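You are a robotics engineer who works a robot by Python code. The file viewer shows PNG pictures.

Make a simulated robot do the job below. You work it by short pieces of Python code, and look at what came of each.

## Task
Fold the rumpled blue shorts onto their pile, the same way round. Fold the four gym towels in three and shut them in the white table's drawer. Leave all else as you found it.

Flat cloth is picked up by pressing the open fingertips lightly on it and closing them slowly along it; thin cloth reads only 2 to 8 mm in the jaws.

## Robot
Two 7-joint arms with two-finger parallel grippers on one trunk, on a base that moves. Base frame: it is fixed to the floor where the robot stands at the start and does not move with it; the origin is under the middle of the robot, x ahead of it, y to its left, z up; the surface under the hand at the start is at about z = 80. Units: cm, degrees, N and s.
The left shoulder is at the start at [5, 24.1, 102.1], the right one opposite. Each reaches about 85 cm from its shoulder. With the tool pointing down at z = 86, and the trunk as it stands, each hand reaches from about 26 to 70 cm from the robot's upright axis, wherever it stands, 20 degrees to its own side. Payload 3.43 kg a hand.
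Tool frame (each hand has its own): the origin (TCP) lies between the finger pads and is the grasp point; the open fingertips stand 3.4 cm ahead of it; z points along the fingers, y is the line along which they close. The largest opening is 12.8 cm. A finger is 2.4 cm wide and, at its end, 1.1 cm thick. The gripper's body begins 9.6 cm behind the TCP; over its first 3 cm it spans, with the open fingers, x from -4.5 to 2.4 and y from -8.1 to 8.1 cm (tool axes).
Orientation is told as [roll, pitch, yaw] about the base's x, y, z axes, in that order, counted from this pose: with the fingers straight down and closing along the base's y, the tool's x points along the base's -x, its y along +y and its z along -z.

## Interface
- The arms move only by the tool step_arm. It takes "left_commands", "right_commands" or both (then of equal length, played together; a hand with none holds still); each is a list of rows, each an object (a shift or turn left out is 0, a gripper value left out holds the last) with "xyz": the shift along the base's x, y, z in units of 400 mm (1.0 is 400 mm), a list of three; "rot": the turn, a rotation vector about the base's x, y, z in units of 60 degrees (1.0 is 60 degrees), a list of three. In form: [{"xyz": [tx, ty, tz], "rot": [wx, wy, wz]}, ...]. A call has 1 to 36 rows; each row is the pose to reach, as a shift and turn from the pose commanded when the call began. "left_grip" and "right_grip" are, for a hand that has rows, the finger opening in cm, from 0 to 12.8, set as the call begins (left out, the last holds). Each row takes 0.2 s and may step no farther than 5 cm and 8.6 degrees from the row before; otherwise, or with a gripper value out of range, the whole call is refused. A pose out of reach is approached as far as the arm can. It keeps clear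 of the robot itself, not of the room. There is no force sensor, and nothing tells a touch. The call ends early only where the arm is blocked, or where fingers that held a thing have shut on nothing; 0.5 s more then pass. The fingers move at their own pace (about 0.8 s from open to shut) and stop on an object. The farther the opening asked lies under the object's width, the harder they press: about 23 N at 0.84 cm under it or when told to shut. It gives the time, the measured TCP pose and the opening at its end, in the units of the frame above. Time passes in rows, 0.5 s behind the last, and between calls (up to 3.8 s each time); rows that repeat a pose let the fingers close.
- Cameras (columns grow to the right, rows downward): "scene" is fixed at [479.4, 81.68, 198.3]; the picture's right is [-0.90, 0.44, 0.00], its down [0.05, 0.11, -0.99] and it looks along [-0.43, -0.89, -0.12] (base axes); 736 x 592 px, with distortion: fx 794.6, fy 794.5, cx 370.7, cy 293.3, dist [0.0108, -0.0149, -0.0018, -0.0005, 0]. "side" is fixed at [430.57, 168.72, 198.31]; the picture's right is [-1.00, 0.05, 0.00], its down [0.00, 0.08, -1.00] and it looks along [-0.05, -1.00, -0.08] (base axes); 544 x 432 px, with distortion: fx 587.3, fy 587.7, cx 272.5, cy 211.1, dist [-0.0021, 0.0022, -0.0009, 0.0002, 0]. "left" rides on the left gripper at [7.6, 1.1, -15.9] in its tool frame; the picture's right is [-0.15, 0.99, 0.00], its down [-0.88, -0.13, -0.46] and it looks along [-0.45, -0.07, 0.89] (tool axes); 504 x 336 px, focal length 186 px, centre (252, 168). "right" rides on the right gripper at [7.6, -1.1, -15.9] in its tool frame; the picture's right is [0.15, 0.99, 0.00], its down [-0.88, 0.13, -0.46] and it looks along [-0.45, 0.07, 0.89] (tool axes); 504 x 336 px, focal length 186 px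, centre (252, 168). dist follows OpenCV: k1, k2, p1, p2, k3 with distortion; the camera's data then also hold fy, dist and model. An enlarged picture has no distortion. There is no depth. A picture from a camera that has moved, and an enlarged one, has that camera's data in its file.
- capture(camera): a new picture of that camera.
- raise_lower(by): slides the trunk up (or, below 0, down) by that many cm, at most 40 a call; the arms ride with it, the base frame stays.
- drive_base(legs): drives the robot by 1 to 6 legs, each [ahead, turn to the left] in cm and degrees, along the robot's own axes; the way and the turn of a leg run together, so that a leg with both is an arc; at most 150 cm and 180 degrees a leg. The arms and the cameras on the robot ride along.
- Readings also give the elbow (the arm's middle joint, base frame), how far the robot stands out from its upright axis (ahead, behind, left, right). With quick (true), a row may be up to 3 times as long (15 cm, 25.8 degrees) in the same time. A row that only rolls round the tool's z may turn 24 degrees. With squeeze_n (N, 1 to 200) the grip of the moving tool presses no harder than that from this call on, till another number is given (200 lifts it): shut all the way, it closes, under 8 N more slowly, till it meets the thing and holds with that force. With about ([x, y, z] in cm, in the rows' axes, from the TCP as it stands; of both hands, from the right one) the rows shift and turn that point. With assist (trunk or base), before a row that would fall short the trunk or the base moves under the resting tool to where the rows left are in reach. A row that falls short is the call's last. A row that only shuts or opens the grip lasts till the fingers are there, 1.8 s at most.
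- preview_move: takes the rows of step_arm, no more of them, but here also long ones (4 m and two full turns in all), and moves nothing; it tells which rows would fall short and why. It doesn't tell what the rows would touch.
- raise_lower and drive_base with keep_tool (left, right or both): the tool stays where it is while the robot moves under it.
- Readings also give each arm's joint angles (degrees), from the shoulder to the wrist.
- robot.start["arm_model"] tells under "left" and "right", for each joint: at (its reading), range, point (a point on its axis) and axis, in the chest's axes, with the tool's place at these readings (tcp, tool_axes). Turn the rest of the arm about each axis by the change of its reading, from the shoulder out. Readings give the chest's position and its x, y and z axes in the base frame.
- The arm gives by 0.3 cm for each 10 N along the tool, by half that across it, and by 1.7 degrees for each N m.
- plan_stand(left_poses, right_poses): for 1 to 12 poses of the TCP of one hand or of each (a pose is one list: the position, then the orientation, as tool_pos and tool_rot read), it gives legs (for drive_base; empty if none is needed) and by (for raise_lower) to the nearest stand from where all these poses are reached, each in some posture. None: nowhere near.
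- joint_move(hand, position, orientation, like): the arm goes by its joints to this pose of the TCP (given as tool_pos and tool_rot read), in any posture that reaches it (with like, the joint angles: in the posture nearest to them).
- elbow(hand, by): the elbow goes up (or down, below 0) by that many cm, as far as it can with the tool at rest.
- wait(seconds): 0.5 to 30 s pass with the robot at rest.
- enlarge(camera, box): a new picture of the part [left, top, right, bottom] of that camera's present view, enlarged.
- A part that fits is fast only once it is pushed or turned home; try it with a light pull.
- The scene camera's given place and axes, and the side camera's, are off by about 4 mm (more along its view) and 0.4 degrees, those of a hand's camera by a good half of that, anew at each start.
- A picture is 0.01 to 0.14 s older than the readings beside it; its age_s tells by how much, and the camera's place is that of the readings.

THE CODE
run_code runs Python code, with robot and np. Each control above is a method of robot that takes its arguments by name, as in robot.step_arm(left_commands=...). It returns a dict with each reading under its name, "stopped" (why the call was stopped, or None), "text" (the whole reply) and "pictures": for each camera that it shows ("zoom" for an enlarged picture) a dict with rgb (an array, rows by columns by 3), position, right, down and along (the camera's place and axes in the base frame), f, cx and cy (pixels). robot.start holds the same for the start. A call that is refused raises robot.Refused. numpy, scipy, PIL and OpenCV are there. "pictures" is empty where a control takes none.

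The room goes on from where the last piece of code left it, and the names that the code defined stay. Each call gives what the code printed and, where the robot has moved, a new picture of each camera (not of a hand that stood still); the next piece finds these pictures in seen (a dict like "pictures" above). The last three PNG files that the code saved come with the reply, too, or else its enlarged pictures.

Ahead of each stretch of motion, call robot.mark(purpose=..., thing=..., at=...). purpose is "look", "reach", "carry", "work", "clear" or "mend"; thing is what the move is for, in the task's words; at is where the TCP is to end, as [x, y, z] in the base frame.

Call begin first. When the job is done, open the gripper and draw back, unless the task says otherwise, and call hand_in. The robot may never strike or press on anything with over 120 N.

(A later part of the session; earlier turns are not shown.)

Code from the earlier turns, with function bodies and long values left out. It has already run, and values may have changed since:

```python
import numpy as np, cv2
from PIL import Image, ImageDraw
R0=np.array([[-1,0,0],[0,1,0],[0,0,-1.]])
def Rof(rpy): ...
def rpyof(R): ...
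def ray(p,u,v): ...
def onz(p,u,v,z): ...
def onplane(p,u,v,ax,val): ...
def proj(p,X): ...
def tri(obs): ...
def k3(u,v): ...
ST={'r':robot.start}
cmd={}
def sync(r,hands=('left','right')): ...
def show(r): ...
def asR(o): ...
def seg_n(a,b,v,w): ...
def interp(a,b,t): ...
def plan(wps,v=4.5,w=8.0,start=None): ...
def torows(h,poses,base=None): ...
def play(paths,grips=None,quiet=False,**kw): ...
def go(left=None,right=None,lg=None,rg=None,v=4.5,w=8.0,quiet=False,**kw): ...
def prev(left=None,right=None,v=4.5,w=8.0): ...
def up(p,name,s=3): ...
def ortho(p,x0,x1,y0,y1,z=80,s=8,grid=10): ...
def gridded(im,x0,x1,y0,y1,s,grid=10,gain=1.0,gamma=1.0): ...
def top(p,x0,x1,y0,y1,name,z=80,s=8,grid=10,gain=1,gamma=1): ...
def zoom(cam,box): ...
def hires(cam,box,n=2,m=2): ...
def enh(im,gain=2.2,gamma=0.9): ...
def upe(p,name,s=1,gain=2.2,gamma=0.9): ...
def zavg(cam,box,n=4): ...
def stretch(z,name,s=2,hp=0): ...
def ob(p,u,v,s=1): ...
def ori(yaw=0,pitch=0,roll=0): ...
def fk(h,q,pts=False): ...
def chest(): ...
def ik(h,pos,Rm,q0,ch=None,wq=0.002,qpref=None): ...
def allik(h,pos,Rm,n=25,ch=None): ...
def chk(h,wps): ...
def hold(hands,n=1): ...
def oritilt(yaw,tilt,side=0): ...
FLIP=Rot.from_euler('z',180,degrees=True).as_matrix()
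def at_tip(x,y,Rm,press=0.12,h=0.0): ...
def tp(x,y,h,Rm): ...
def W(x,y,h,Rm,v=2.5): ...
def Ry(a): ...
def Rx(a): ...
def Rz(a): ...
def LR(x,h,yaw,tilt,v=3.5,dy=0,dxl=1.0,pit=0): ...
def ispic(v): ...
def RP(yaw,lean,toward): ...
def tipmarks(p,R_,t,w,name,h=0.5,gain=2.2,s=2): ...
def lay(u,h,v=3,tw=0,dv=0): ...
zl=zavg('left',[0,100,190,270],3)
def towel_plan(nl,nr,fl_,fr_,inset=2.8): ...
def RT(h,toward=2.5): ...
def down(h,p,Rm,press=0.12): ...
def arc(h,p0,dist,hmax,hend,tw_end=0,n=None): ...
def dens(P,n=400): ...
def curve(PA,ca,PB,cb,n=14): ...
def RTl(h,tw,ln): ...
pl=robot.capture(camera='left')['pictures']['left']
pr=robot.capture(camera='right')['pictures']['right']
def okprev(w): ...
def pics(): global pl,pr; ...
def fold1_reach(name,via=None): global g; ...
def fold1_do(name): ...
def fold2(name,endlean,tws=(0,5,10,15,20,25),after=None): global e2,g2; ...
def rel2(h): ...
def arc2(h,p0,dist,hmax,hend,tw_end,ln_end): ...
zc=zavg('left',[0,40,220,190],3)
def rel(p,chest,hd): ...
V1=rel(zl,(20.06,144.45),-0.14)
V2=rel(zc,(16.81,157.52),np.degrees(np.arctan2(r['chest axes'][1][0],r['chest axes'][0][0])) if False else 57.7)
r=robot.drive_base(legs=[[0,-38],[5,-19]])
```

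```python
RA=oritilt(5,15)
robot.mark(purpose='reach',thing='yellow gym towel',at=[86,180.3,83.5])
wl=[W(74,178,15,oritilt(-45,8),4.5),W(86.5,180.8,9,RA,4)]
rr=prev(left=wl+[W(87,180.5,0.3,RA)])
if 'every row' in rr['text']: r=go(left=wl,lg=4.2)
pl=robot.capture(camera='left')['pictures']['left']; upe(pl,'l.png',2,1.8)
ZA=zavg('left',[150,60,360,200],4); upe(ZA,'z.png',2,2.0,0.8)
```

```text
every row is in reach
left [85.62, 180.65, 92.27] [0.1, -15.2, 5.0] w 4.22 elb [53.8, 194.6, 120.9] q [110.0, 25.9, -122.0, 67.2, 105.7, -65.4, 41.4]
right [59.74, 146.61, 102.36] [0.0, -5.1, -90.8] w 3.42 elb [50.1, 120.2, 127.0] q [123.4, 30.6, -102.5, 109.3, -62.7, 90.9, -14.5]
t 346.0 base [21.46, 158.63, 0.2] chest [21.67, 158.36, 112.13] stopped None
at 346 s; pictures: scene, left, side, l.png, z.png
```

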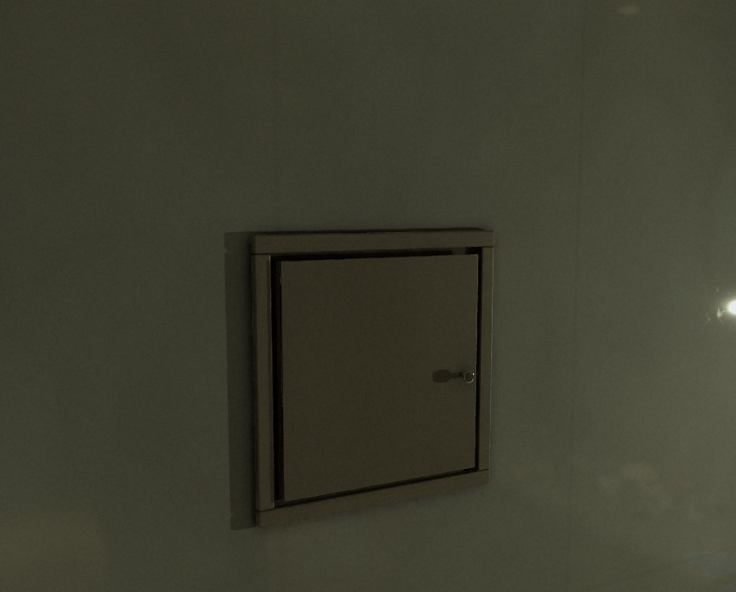

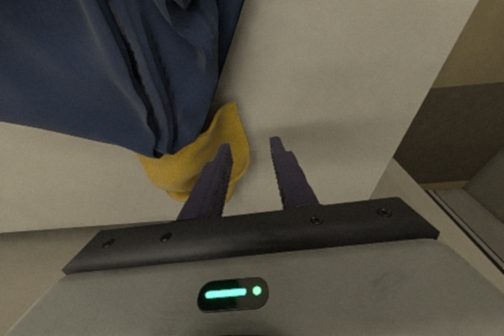

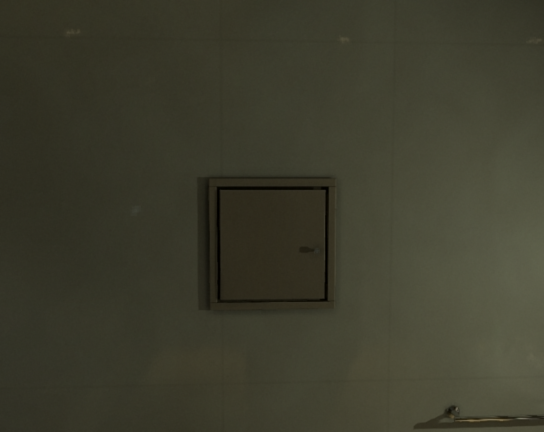

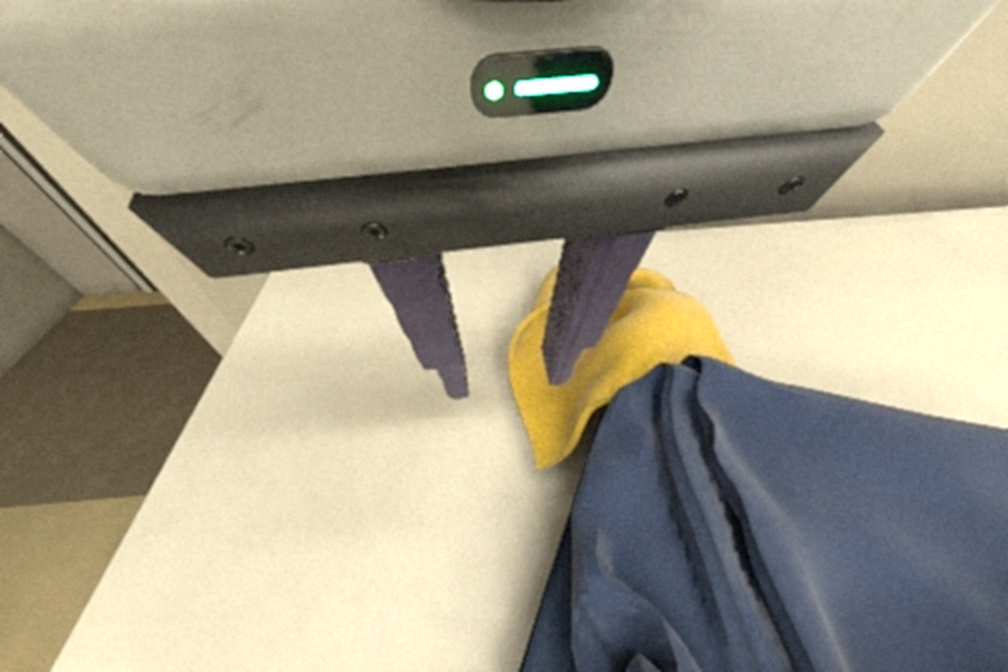

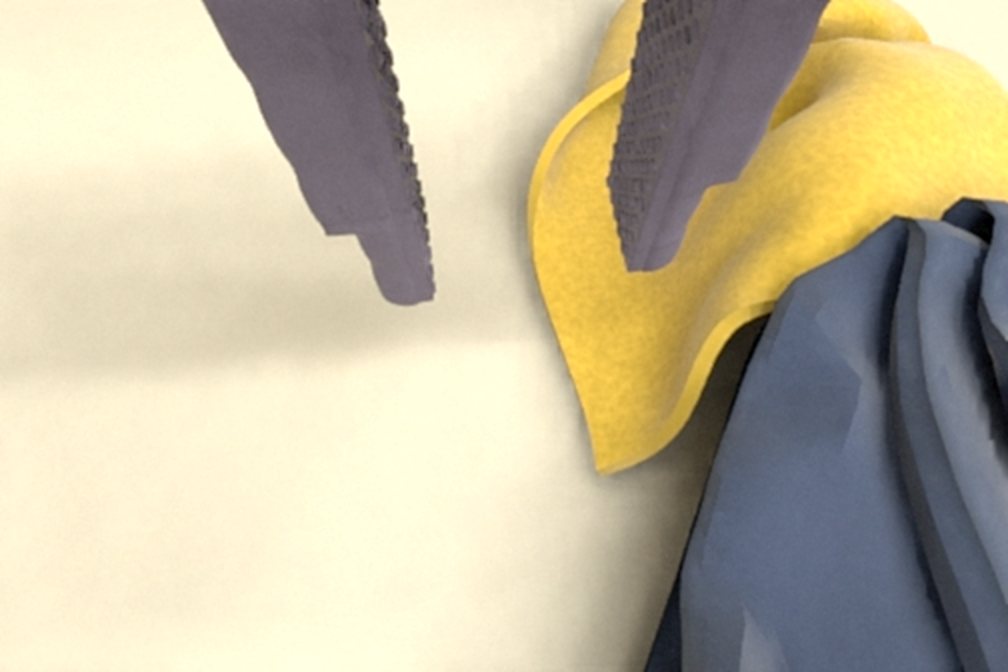

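```python
for uv in [(600,475),(575,390),(545,300),(660,445),(680,340)]: print(uv,onz(*ob(ZA,*uv,2),80.3).round(1))
print('shorts edge',[onz(*ob(ZA,*uv,2),84.5).round(1) for uv in [(775,305),(730,430),(685,570)]])
tA=np.array([86.9,179.0]); RA=oritilt(10,14)
tipmarks(ZA,RA,tA,3.8,'z.png',h=0.3,gain=1.9)
```

```text
(600, 475) [ 84.3 178.9  80.3]
(575, 390) [ 87.  179.3  80.3]
(545, 300) [ 90.3 180.   80.3]
(660, 445) [ 85.1 177.   80.3]
(680, 340) [ 88.4 175.9  80.3]
shorts edge [array([ 86.9, 173.9,  84.5]), array([ 83.5, 175.9,  84.5]), array([ 80.3, 177.6,  84.5])]
at 346 s; pictures: z.png
```

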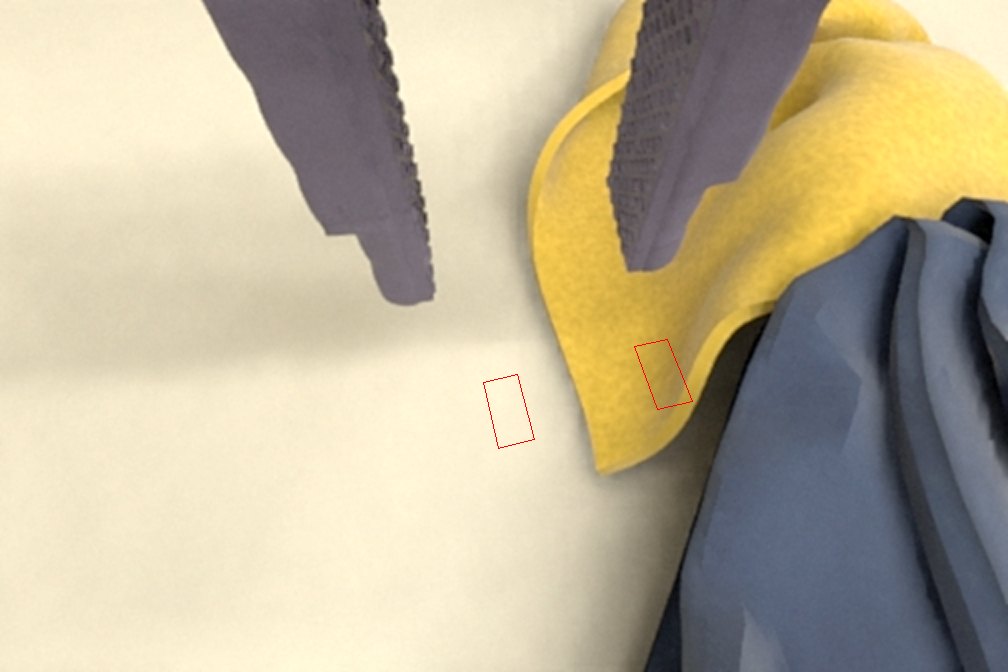

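```python
tA=np.array([87.4,179.2]); RA=oritilt(10,14,-4); print(RA[:,2])
r=go(left=[W(*(tA+[-0.5,0.2]),4,RA,2.5),(at_tip(*tA,RA)+[0,0,0.08],RA,1.3)])
upe(zavg('left',[150,60,360,200],2),'z0.png',2,2.0,0.8)
r=play(hold(['left'],1),{'left':0},squeeze_n=30)
upe(zavg('left',[150,60,360,200],2),'z.png',2,2.0,0.8)
```

```text
[ 0.25 -0.03 -0.97]
left [86.56, 179.26, 83.69] [-4.1, -14.3, 9.8] w 4.22 elb [55.4, 193.3, 116.1] q [99.9, 23.3, -122.6, 62.0, 105.3, -56.7, 44.3]
right [59.72, 146.6, 102.38] [0.1, -5.1, -90.8] w 3.42 elb [50.1, 120.2, 127.0] q [123.4, 30.6, -102.5, 109.3, -62.7, 91.0, -14.5]
t 347.6 base [21.46, 158.63, 0.2] chest [21.64, 158.35, 112.08] stopped None
left [86.68, 179.26, 84.0] [-4.5, -14.2, 10.0] w 0.49 elb [55.4, 193.3, 116.1] q [99.9, 23.4, -122.2, 61.4, 105.6, -57.1, 43.8]
right [59.68, 146.6, 102.36] [0.1, -5.1, -90.8] w 3.42 elb [50.1, 120.2, 127.0] q [123.4, 30.6, -102.5, 109.3, -62.7, 91.0, -14.5]
t 348.6 base [21.46, 158.63, 0.2] chest [21.59, 158.34, 112.08] stopped None
at 349 s; pictures: scene, left, side, z0.png, z.png
```

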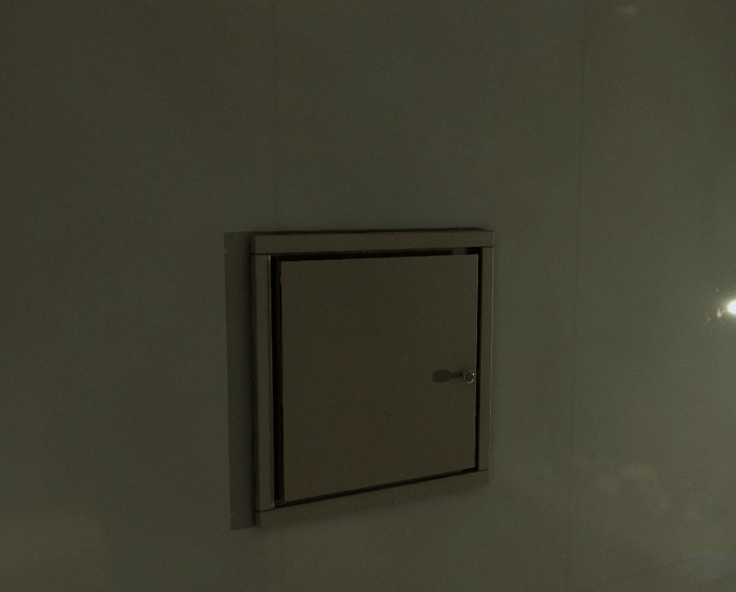

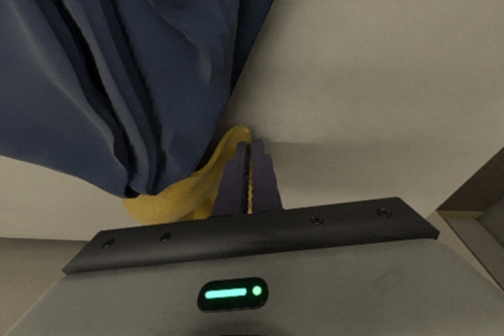

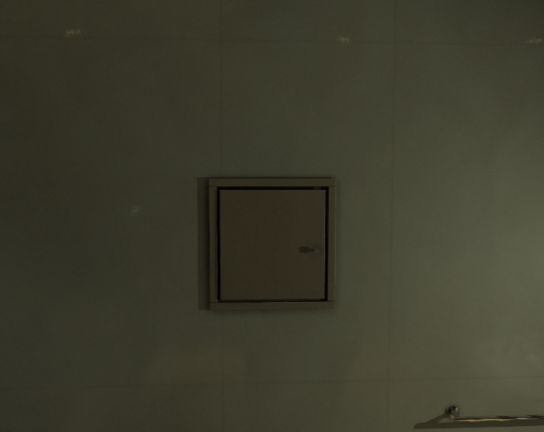

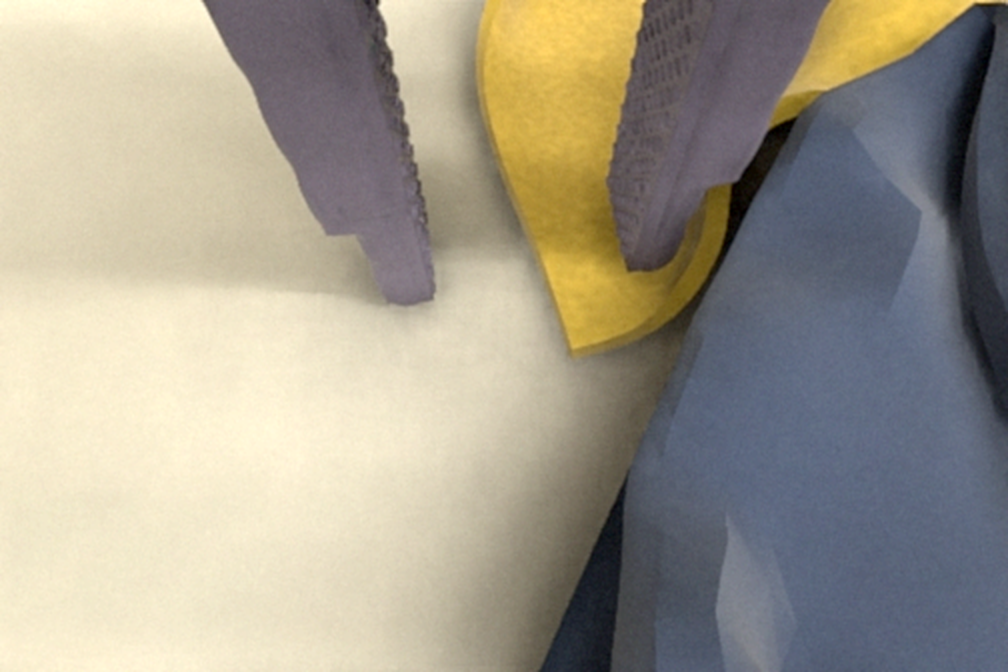

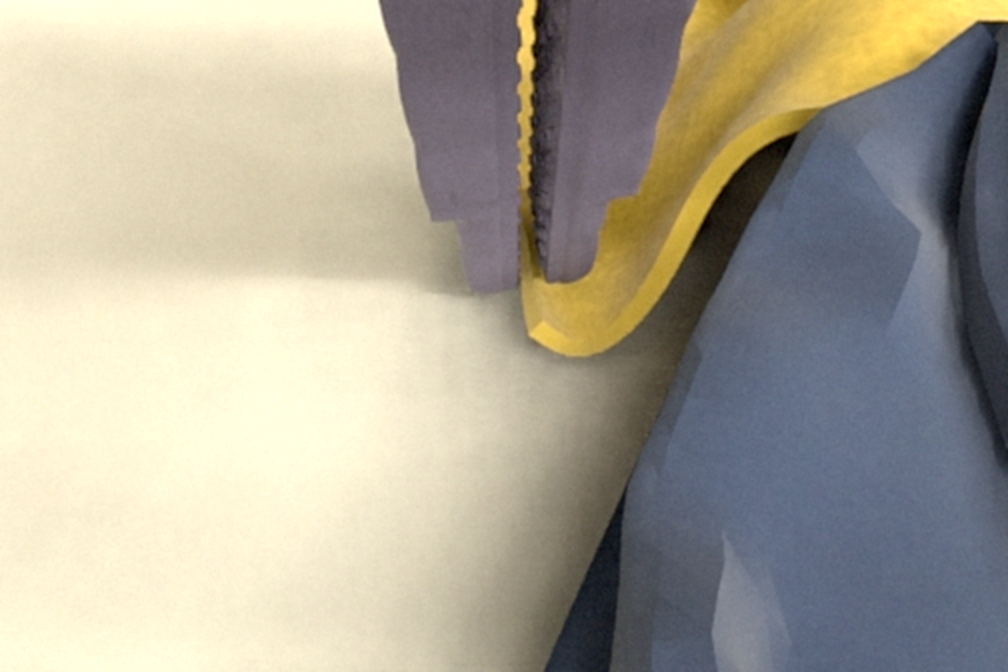

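```python
robot.mark(purpose='carry',thing='yellow gym towel',at=[86,190,105])
wl=[W(89,181,2,oritilt(10,18,-3),1.8),W(93,186.5,6,oritilt(10,26),2.5),W(94,191,14,oritilt(10,30),3),W(92,193,22,oritilt(10,30),3)]
rr=prev(left=wl)
if 'every row' in rr['text']: r=go(left=wl,squeeze_n=200)
pics(); upe(pl,'l.png',2,1.8); upe(pr,'r.png',2,1.8)
```

```text
every row is in reach
left [90.33, 192.75, 104.96] [0.0, -30.1, 9.8] w 0.27 elb [49.9, 199.4, 123.7] q [118.6, 36.1, -118.6, 62.0, 99.0, -65.8, 33.4]
right [59.76, 146.62, 102.35] [0.0, -5.1, -90.8] w 3.42 elb [50.1, 120.2, 127.0] q [123.4, 30.6, -102.5, 109.3, -62.7, 91.0, -14.5]
t 351.5 base [21.46, 158.63, 0.2] chest [21.68, 158.37, 112.06] stopped None
at 352 s; pictures: scene, left, side, l.png, r.png
```

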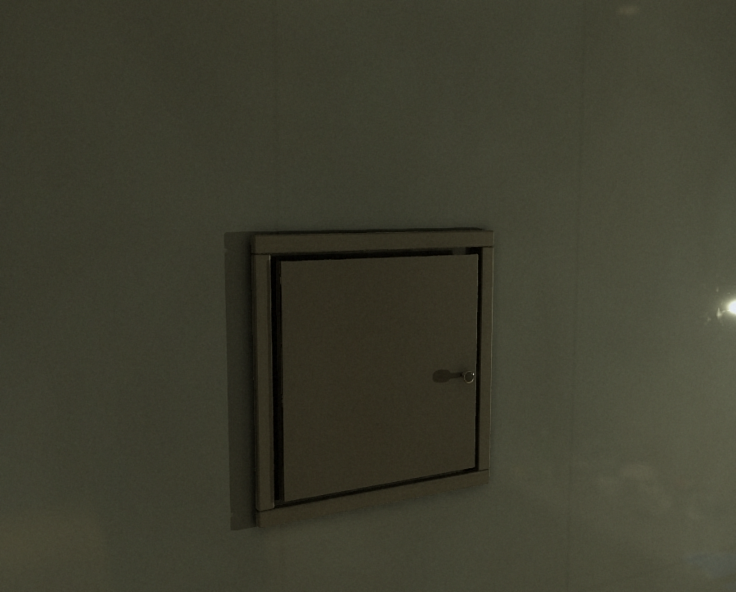

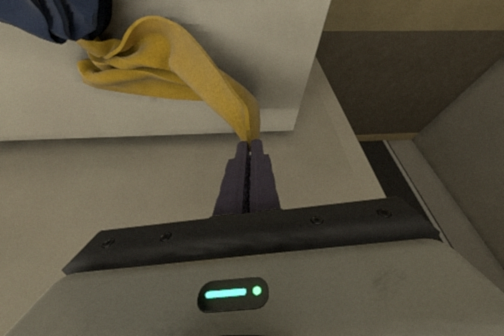

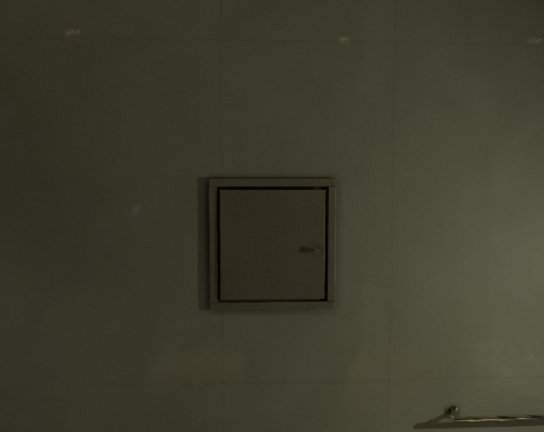

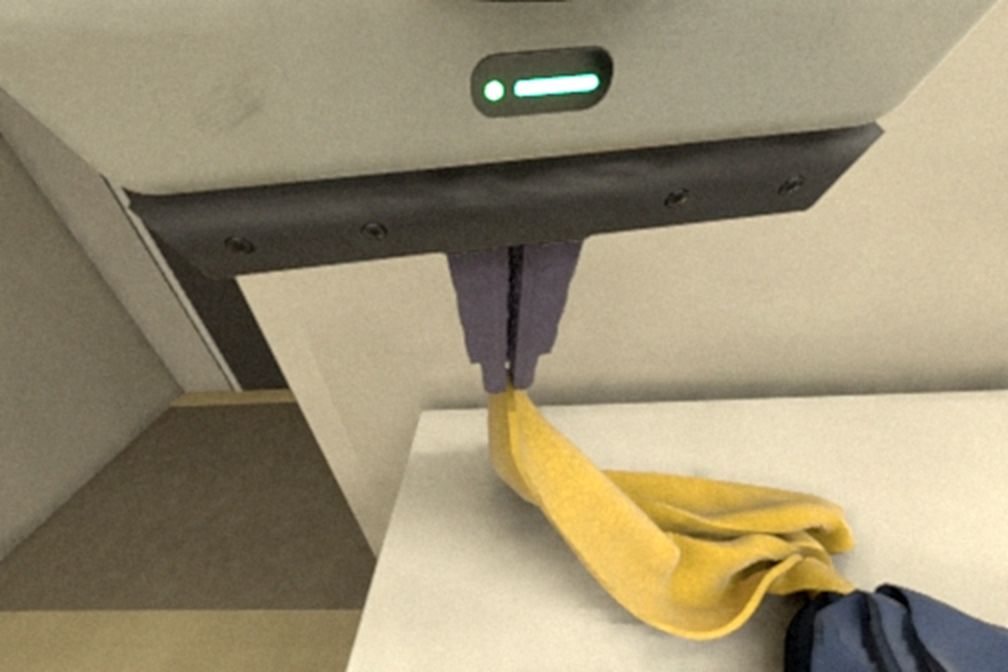

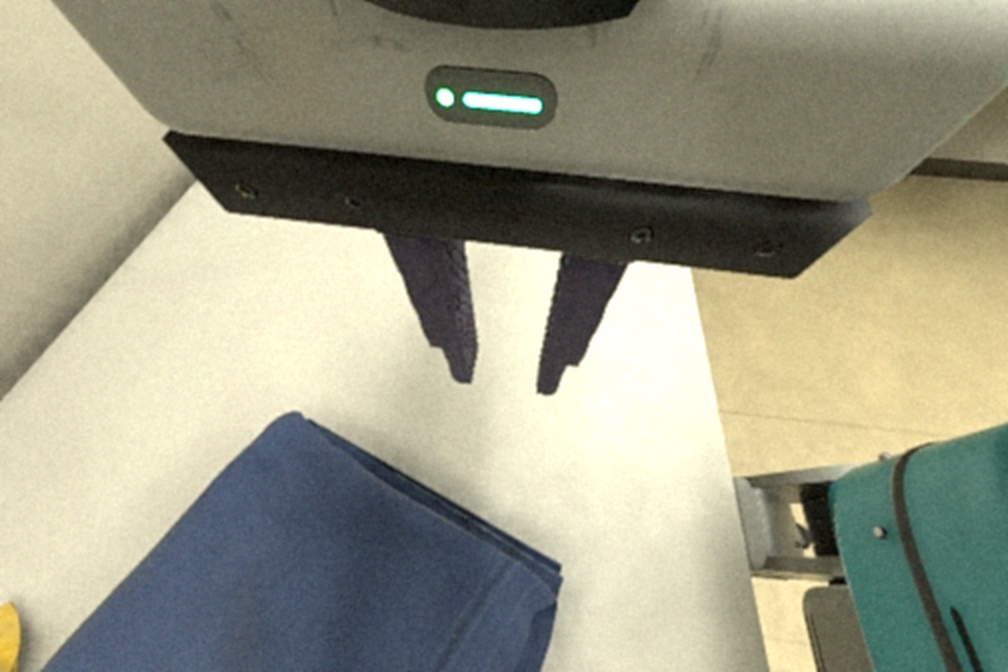

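```python
show(ST['r']); print(cmd['left'][0],cmd['right'][0])
zy2=zavg('left',[60,0,280,160],4); upe(zy2,'z.png',2,1.9,0.8)
```

```text
left [90.33, 192.75, 104.96] [0.0, -30.1, 9.8] w 0.27 elb [49.9, 199.4, 123.7] q [118.6, 36.1, -118.6, 62.0, 99.0, -65.8, 33.4]
right [59.76, 146.62, 102.35] [0.0, -5.1, -90.8] w 3.42 elb [50.1, 120.2, 127.0] q [123.4, 30.6, -102.5, 109.3, -62.7, 91.0, -14.5]
t 351.5 base [21.46, 158.63, 0.2] chest [21.68, 158.37, 112.06] stopped None
[ 90.33 192.7  104.94] [ 59.74 146.62 102.35]
at 353 s; pictures: z.png
```

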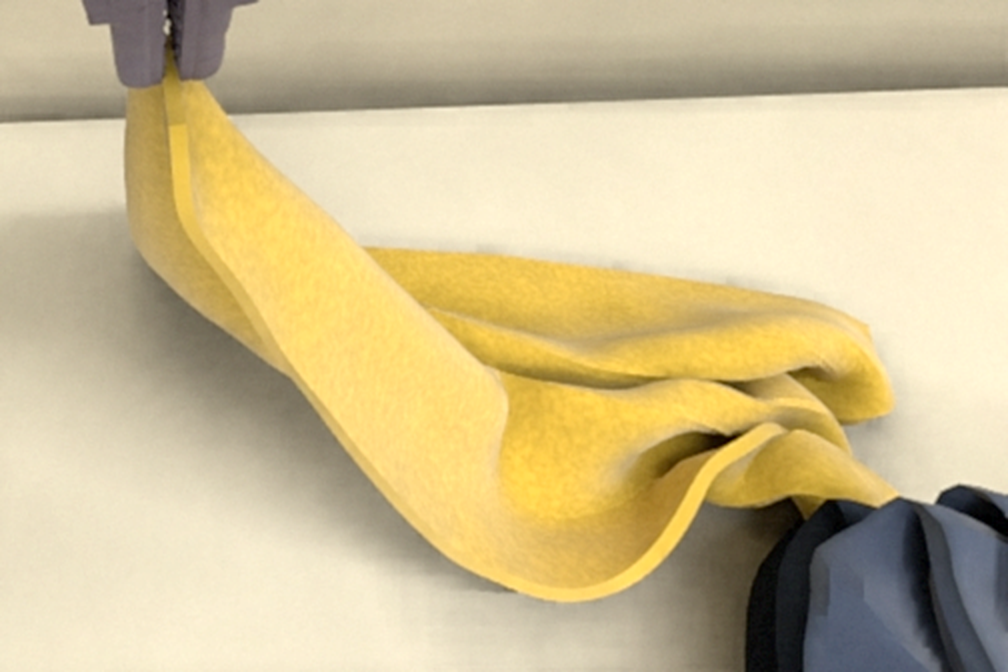

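```python
def RF(yaw,fwd,side=0): return Rx(side)@Ry(-fwd)@Rz(yaw)@R0
def Rdir(heading,pitch_down,camup=True,roll=0):
    """fingers point along heading, pitched down; closing axis level; camera above (camup) or below"""
    Rm=oritilt(heading,90-pitch_down)
    return (Rm@FLIP if camup else Rm)
wl=[W(90,192,33,RF(5,30),4),W(87,190,44,RF(-15,32),4),W(82,185,53,RF(-55,32),4),W(75,176,56,RF(-100,28),4)]
RR=Rdir(48,12); print(RR[:,0],RR[:,2])
wr=[(cmd['right'][0]+[-1,-2,1],None,4),(np.array([57,141,106.]),Rdir(70,65),4),(np.array([57,143,110.]),Rdir(55,38),4),(np.array([58,148,114.]),RR,4)]
chk('left',wl); chk('right',wr[1:])
rr=prev(left=wl,right=wr)
```

```text
[0.14 0.15 0.98] [ 0.65  0.73 -0.21]
left [ 88.3  192.   115.94] [ 126.   34. -113.   53.  106.  -78.   21.] 0.0 [ 49. 198. 127.]
left [ 85.2  190.   126.88] [ 134.   27. -109.   43.  107.  -89.   -2.] 0.0 [ 47. 195. 131.]
left [ 80.2  185.   135.88] [ 141.   16. -106.   28.  108. -101.  -43.] 0.0 [ 46. 189. 135.]
left [ 73.4 176.  139. ] [ 146.    8. -101.   29.  110. -111.  -78.] 0.0 [ 44. 185. 138.]
right [ 57. 141. 106.] [127.  67. -98. 127. -59.  77.  -8.] 0.0 [ 38. 107. 120.]
right [ 57. 143. 110.] [128.  84. -95. 141. -68.  55.   7.] 0.04 [ 31. 104. 115.]
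right [ 58. 148. 114.] [116.  82. -91. 141. -85.  29.  18.] 5.18 [ 33. 104. 115.]
right hand would fall short: row 15, 16, 17, 18, 19 (row 15: joint 4 at its end (1 is at the shoulder); short by 0.5 cm and 2.0 degrees; the last pose is in reach with the trunk moved by -10.0 cm; with assist the robot looks for a place from which the rows are in reach)
at 353 s; pictures: scene, side
```

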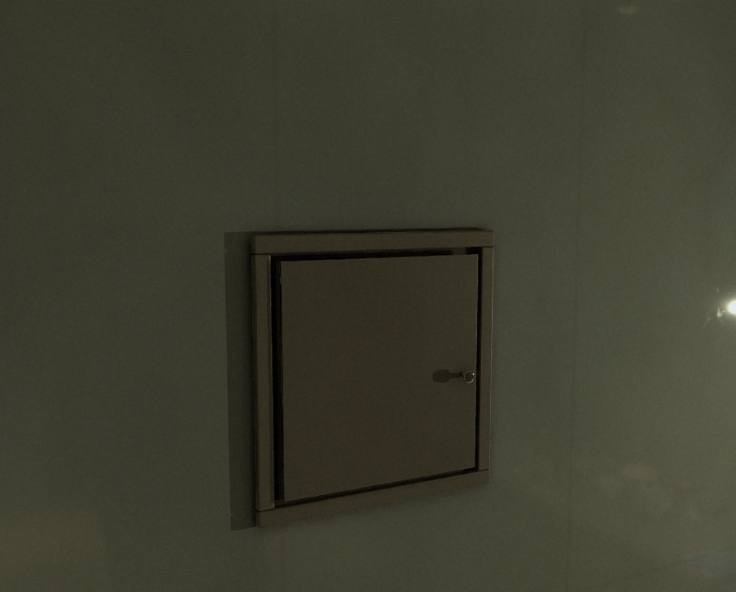

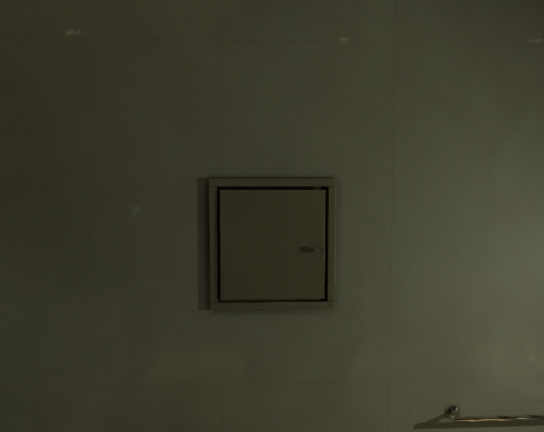

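```python
RR=Rdir(68,14)
wr=[(np.array([61,144,104.]),Rdir(86,85),4),(np.array([63,143,107.]),Rdir(80,62),4),(np.array([65,145,111.]),Rdir(73,38),4),(np.array([66,148,114.]),RR,4)]
chk('right',wr)
robot.mark(purpose='carry',thing='yellow gym towel',at=list(wl[-1][0]))
if okprev({'left':wl,'right':wr}): r=go(left=wl,right=wr,rg=7)
pics(); upe(pl,'l.png',2,1.8); Image.fromarray(enh(pr['rgb'],1.8,0.9)).resize((1008,672),Image.LANCZOS).save('r.png')
```

```text
right [ 61. 144. 104.] [ 123.   42. -101.  110.  -61.   88.  -19.] 0.0 [ 47. 115. 125.]
right [ 63. 143. 107.] [120.  58. -96. 111. -56.  76. -25.] 0.0 [ 43. 109. 121.]
right [ 65. 145. 111.] [115.  68. -93. 115. -51.  56. -28.] 0.0 [ 39. 106. 118.]
right [ 66. 148. 114.] [104.  74. -90. 123. -42.  29. -38.] 0.0 [ 37. 105. 115.]
every row is in reach
t: 357.0
left_tool_pos: [73.4, 175.97, 139.04]
left_tool_rot: [27.5, 4.6, -99.1]
left_width: 0.0
left_joint angles: [145.4, 7.6, -99.0, 28.6, 108.2, -111.3, -78.0]
left_elbow: [44.4, 184.7, 137.4]
right_tool_pos: [65.99, 147.98, 114.05]
right_tool_rot: [-0.9, 75.9, -113.2]
right_width: 6.99
right_joint angles: [101.1, 73.7, -86.6, 123.5, -44.6, 29.3, -35.2]
right_elbow: [37.3, 105.1, 114.2]
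left joints allow a turn about the tool's z of: [90.0, -250.0]
right joints allow a turn about the tool's z of: [250.0, -150.0]
trunk travel left (down, up): [-29.2, 10.9]
robot x, y, heading: [21.46, 158.63, 0.2]
stands out: [54.0, 28.0, 32.0, 60.0]
chest position: [21.67, 158.36, 112.07]
chest axes: [[1.0, 0.0036, 0.0], [-0.0036, 1.0, 0.0], [0.0, 0.0, 1.0]]
stopped in row 17 (left hand): the held thing left the tool; the commanded pose is now the measured one
at 357 s; pictures: scene, right, left, side, l.png, r.png
```

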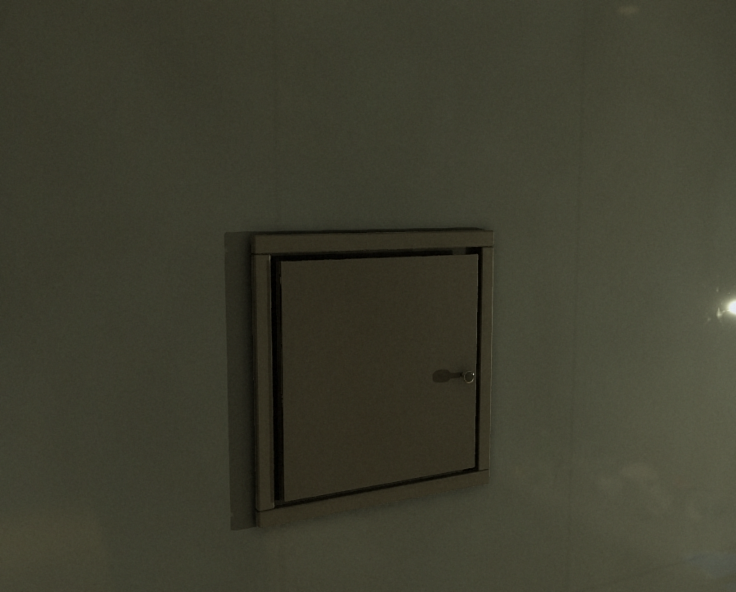

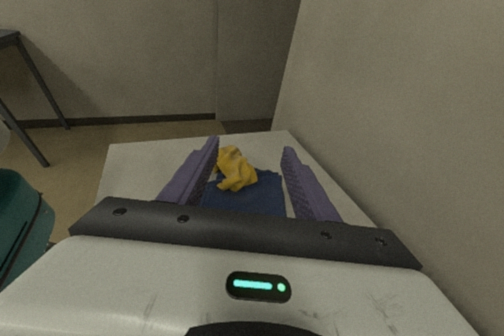

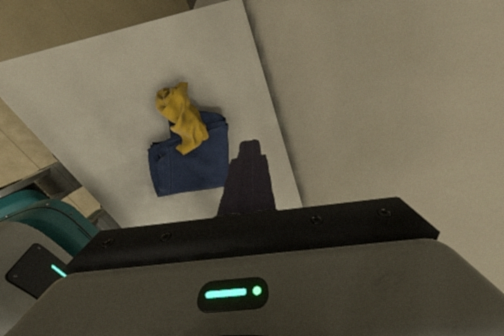

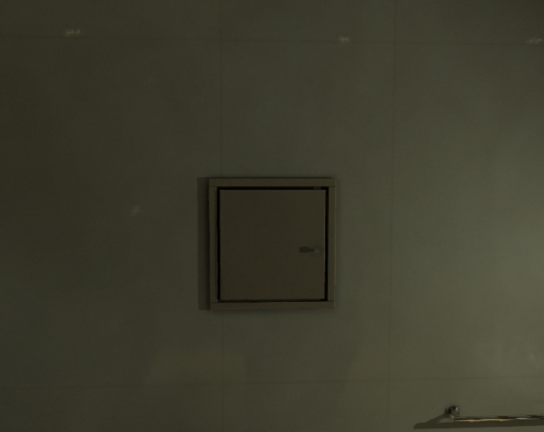

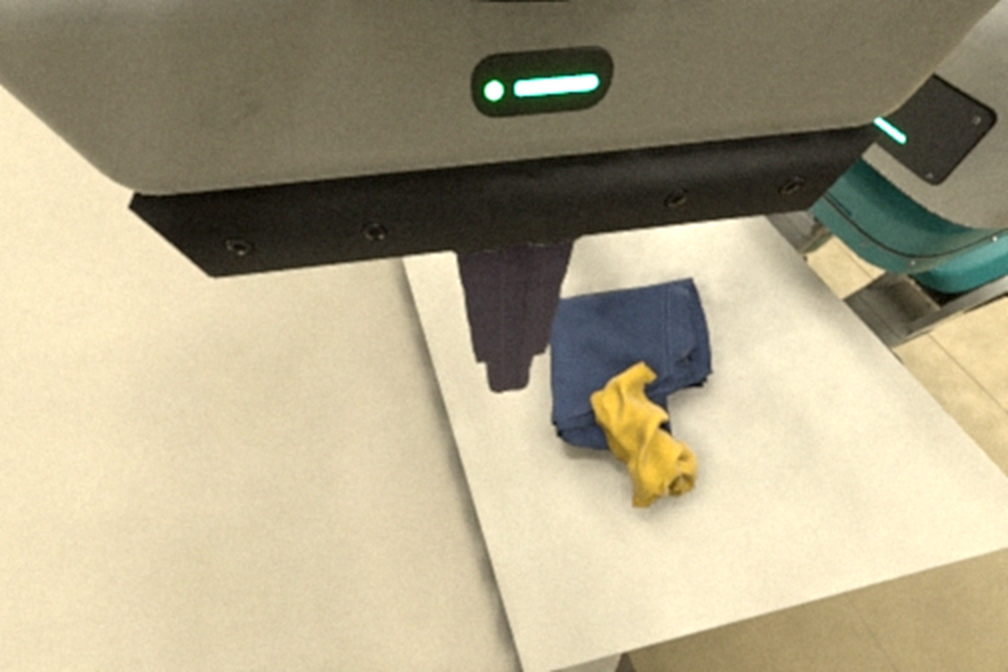

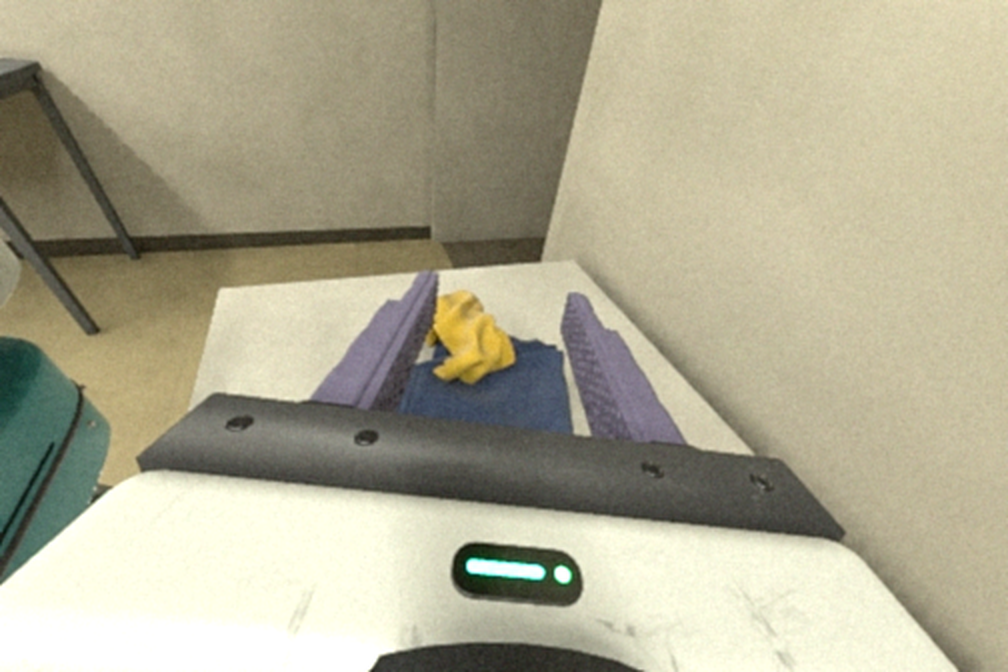

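```python
Y1=zavg('left',[130,72,250,165],6); upe(Y1,'z.png',2,1.9,0.8)
Y1b=zavg('left',[145,78,220,130],6); upe(Y1b,'z2.png',2,1.9,0.8)
Y2=zavg('right',[195,140,280,197],6); Image.fromarray(enh(Y2['rgb'],1.9,0.8)).resize((1008,672),Image.LANCZOS).save('z3.png')
print(Y1['position'],Y2['position'])
```

```text
[ 68.21 183.35 154.13] [ 59.88 135.75 125.33]
at 358 s; pictures: z.png, z2.png, z3.png
```

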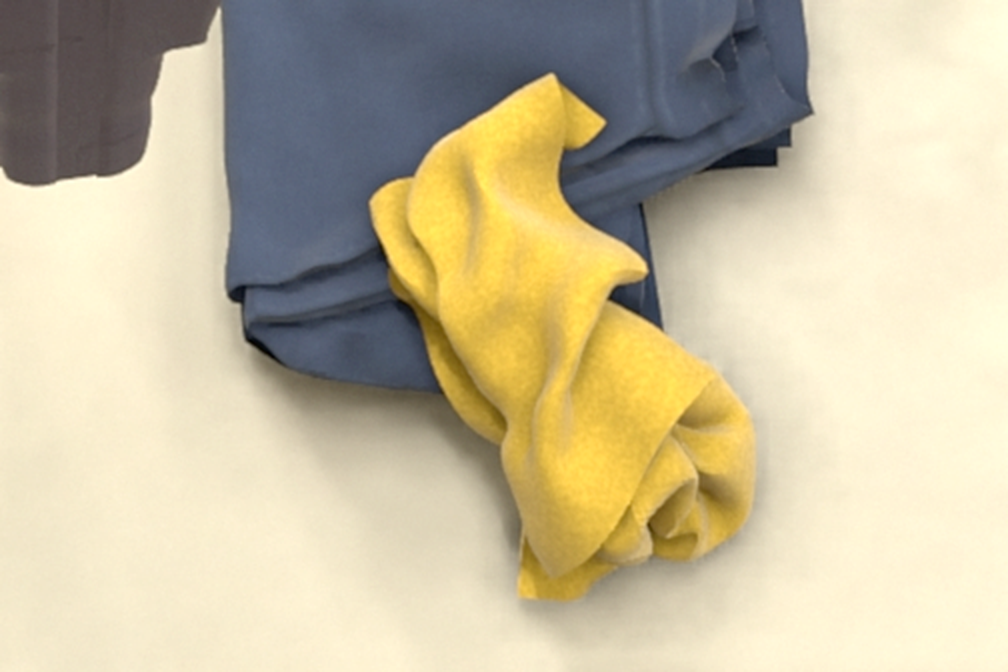

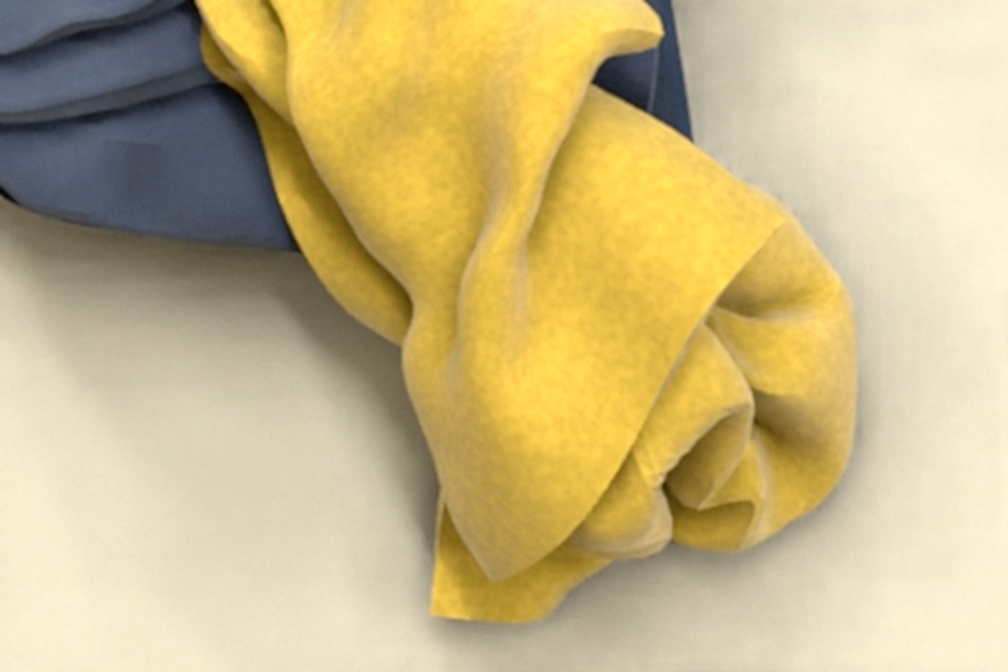

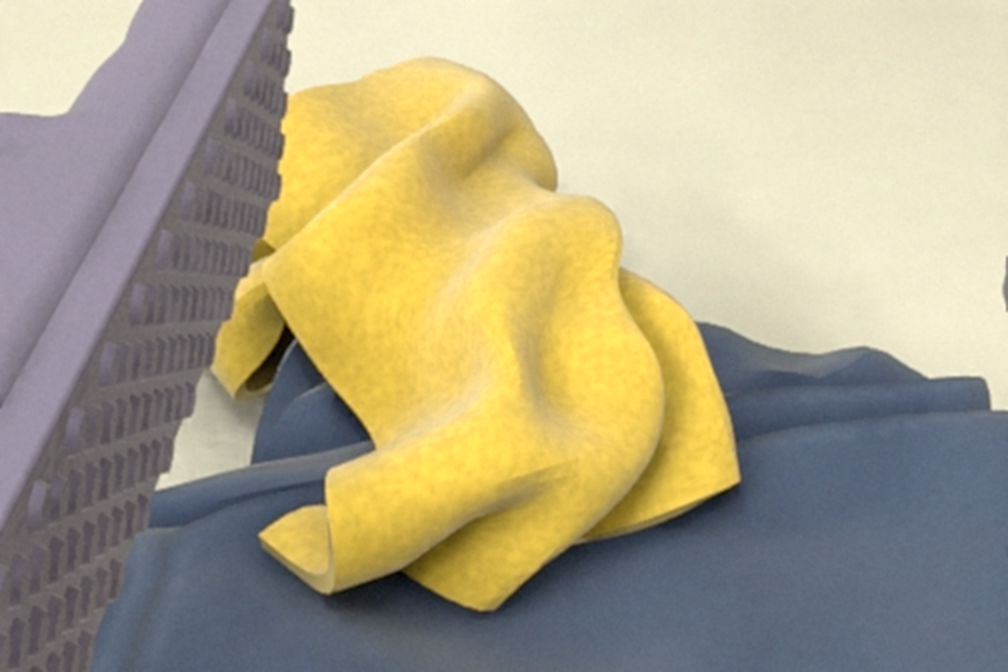

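```python
def obr(p,u,v,s=2): return (p,(u+.5)/s,(v+.5)/s)
for nm,a_,b_ in [('c1',(605,122),(260,538)),('roll end',(552,73),(331,592)),('c2',(372,200),(738,483)),('pt',(648,272),(268,262))]:
    X,e=tri([ob(Y1,*a_,2),obr(Y2,*b_)]); print(nm,X.round(1),e)
print('c4',onz(*ob(Y1b,432,614,2),80.2).round(1),onz(*ob(Y1b,540,620,2),80.2).round(1),onz(*ob(Y1b,440,495,2),80.2).round(1))
for z in (82,85,88): print('c3',z,onz(*ob(Y1b,495,578,2),z).round(1),onz(*ob(Y1b,790,218,2),z).round(1))
top(Y1,55,100,155,200,'t.png',s=16,grid=5,gain=1.9,z=85)
```

```text
c1 [ 67.8 170.   87.4] [np.float64(0.07), np.float64(0.18)]
roll end [ 68.8 167.1  88.4] [np.float64(0.46), np.float64(0.77)]
c2 [ 79.2 168.8  87.8] [np.float64(0.56), np.float64(1.23)]
pt [ 69.4 177.   89.6] [np.float64(1.33), np.float64(2.35)]
c4 [ 82.  187.5  80.2] [ 79.4 188.4  80.2] [ 80.5 184.8  80.2]
c3 82 [ 79.8 187.1  82. ] [ 68.9 181.6  82. ]
c3 85 [ 79.3 186.9  85. ] [ 68.8 181.7  85. ]
c3 88 [ 78.8 186.8  88. ] [ 68.8 181.7  88. ]
at 358 s; pictures: t.png
```

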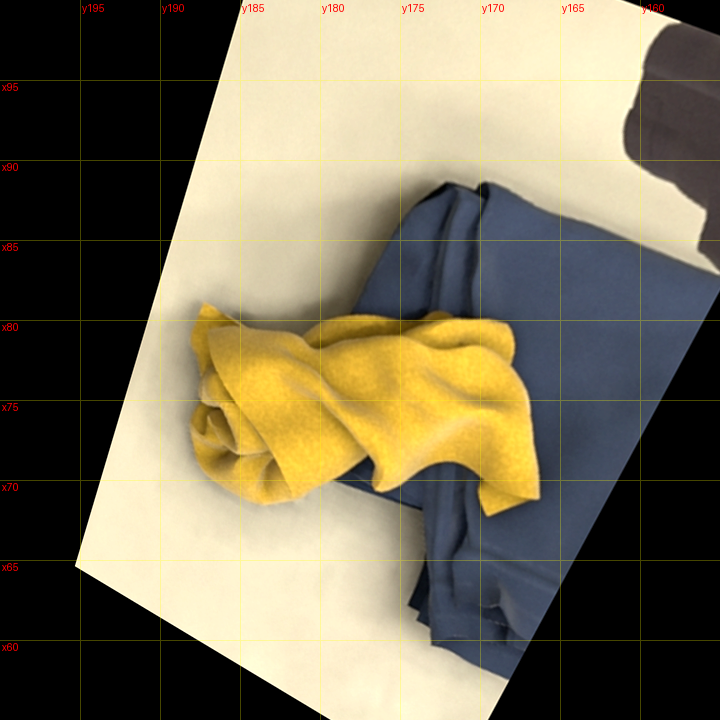

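```python
robot.mark(purpose='mend',thing='yellow gym towel',at=[79,186,88])
wl=[W(77,184,36,RF(-95,14,-8),4.5),W(78,190,17,RP(0,-18,-3),4.5)]
rr=prev(left=wl)
if 'every row' in rr['text']: r=go(left=wl,lg=6)
pl=robot.capture(camera='left')['pictures']['left']; upe(pl,'l.png',2,1.8)
```

```text
every row is in reach
left [77.82, 191.05, 100.17] [3.0, -18.2, -91.1] w 6.04 elb [47.5, 204.4, 119.0] q [109.4, 48.3, -103.9, 64.8, 118.0, -88.5, -74.6]
right [66.0, 147.96, 114.06] [-1.0, 75.9, -113.2] w 6.99 elb [37.3, 105.1, 114.3] q [101.1, 73.7, -86.6, 123.5, -44.6, 29.3, -35.3]
t 360.1 base [21.46, 158.63, 0.2] chest [21.66, 158.35, 112.11] stopped None
at 360 s; pictures: scene, left, side, l.png
```

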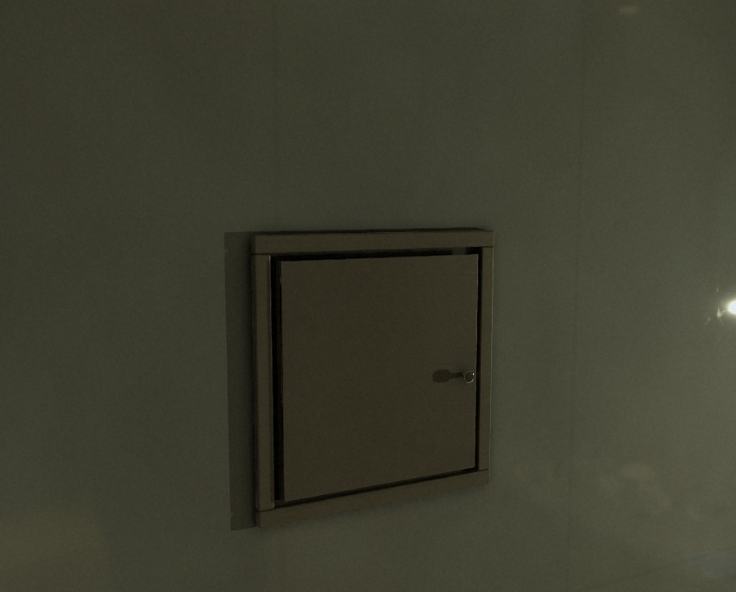

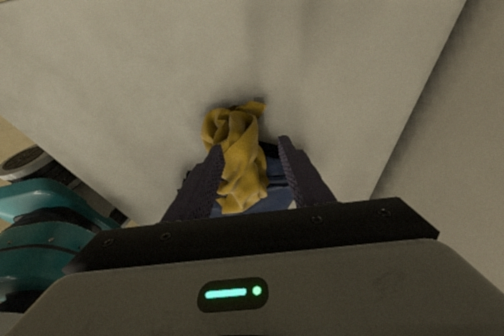

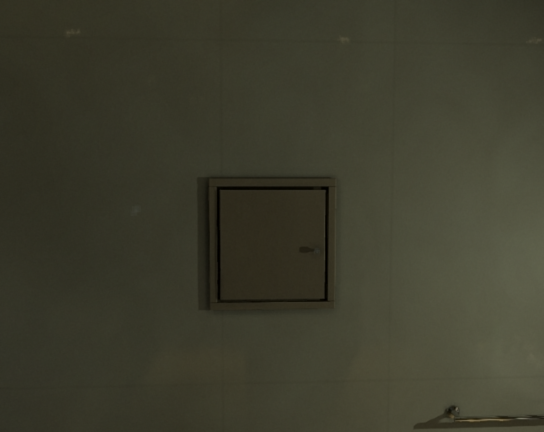

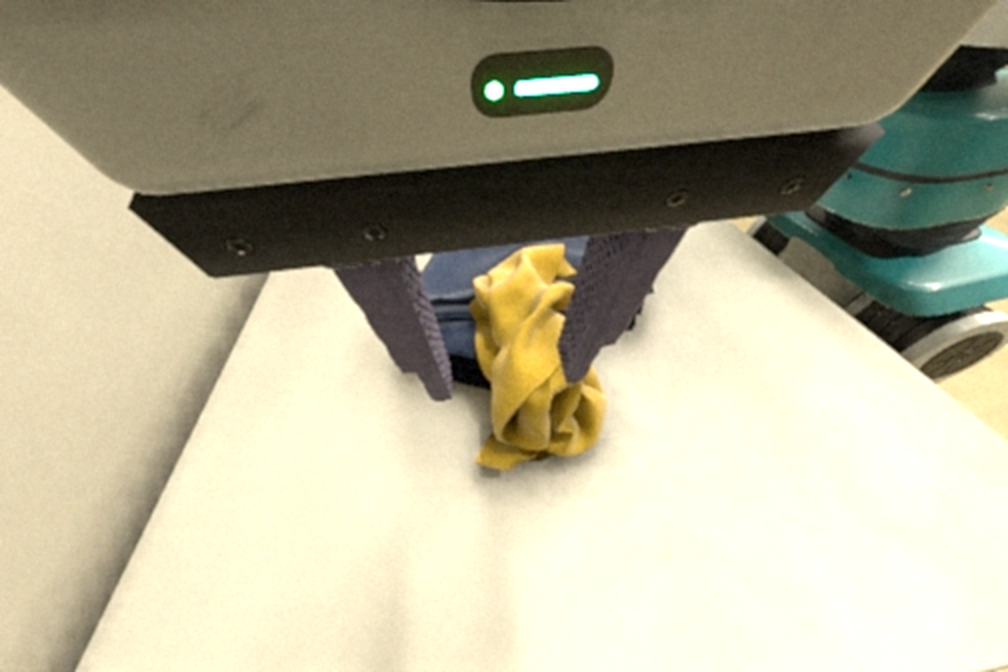

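```python
Y3=zavg('left',[180,92,290,165],6); upe(Y3,'z.png',2,2.0,0.8)
Y4=zavg('left',[185,145,295,218],6); upe(Y4,'z2.png',2,2.0,0.8); print(Y3['position'])
```

```text
[ 78.39 203.27 112.83]
at 360 s; pictures: z.png, z2.png
```

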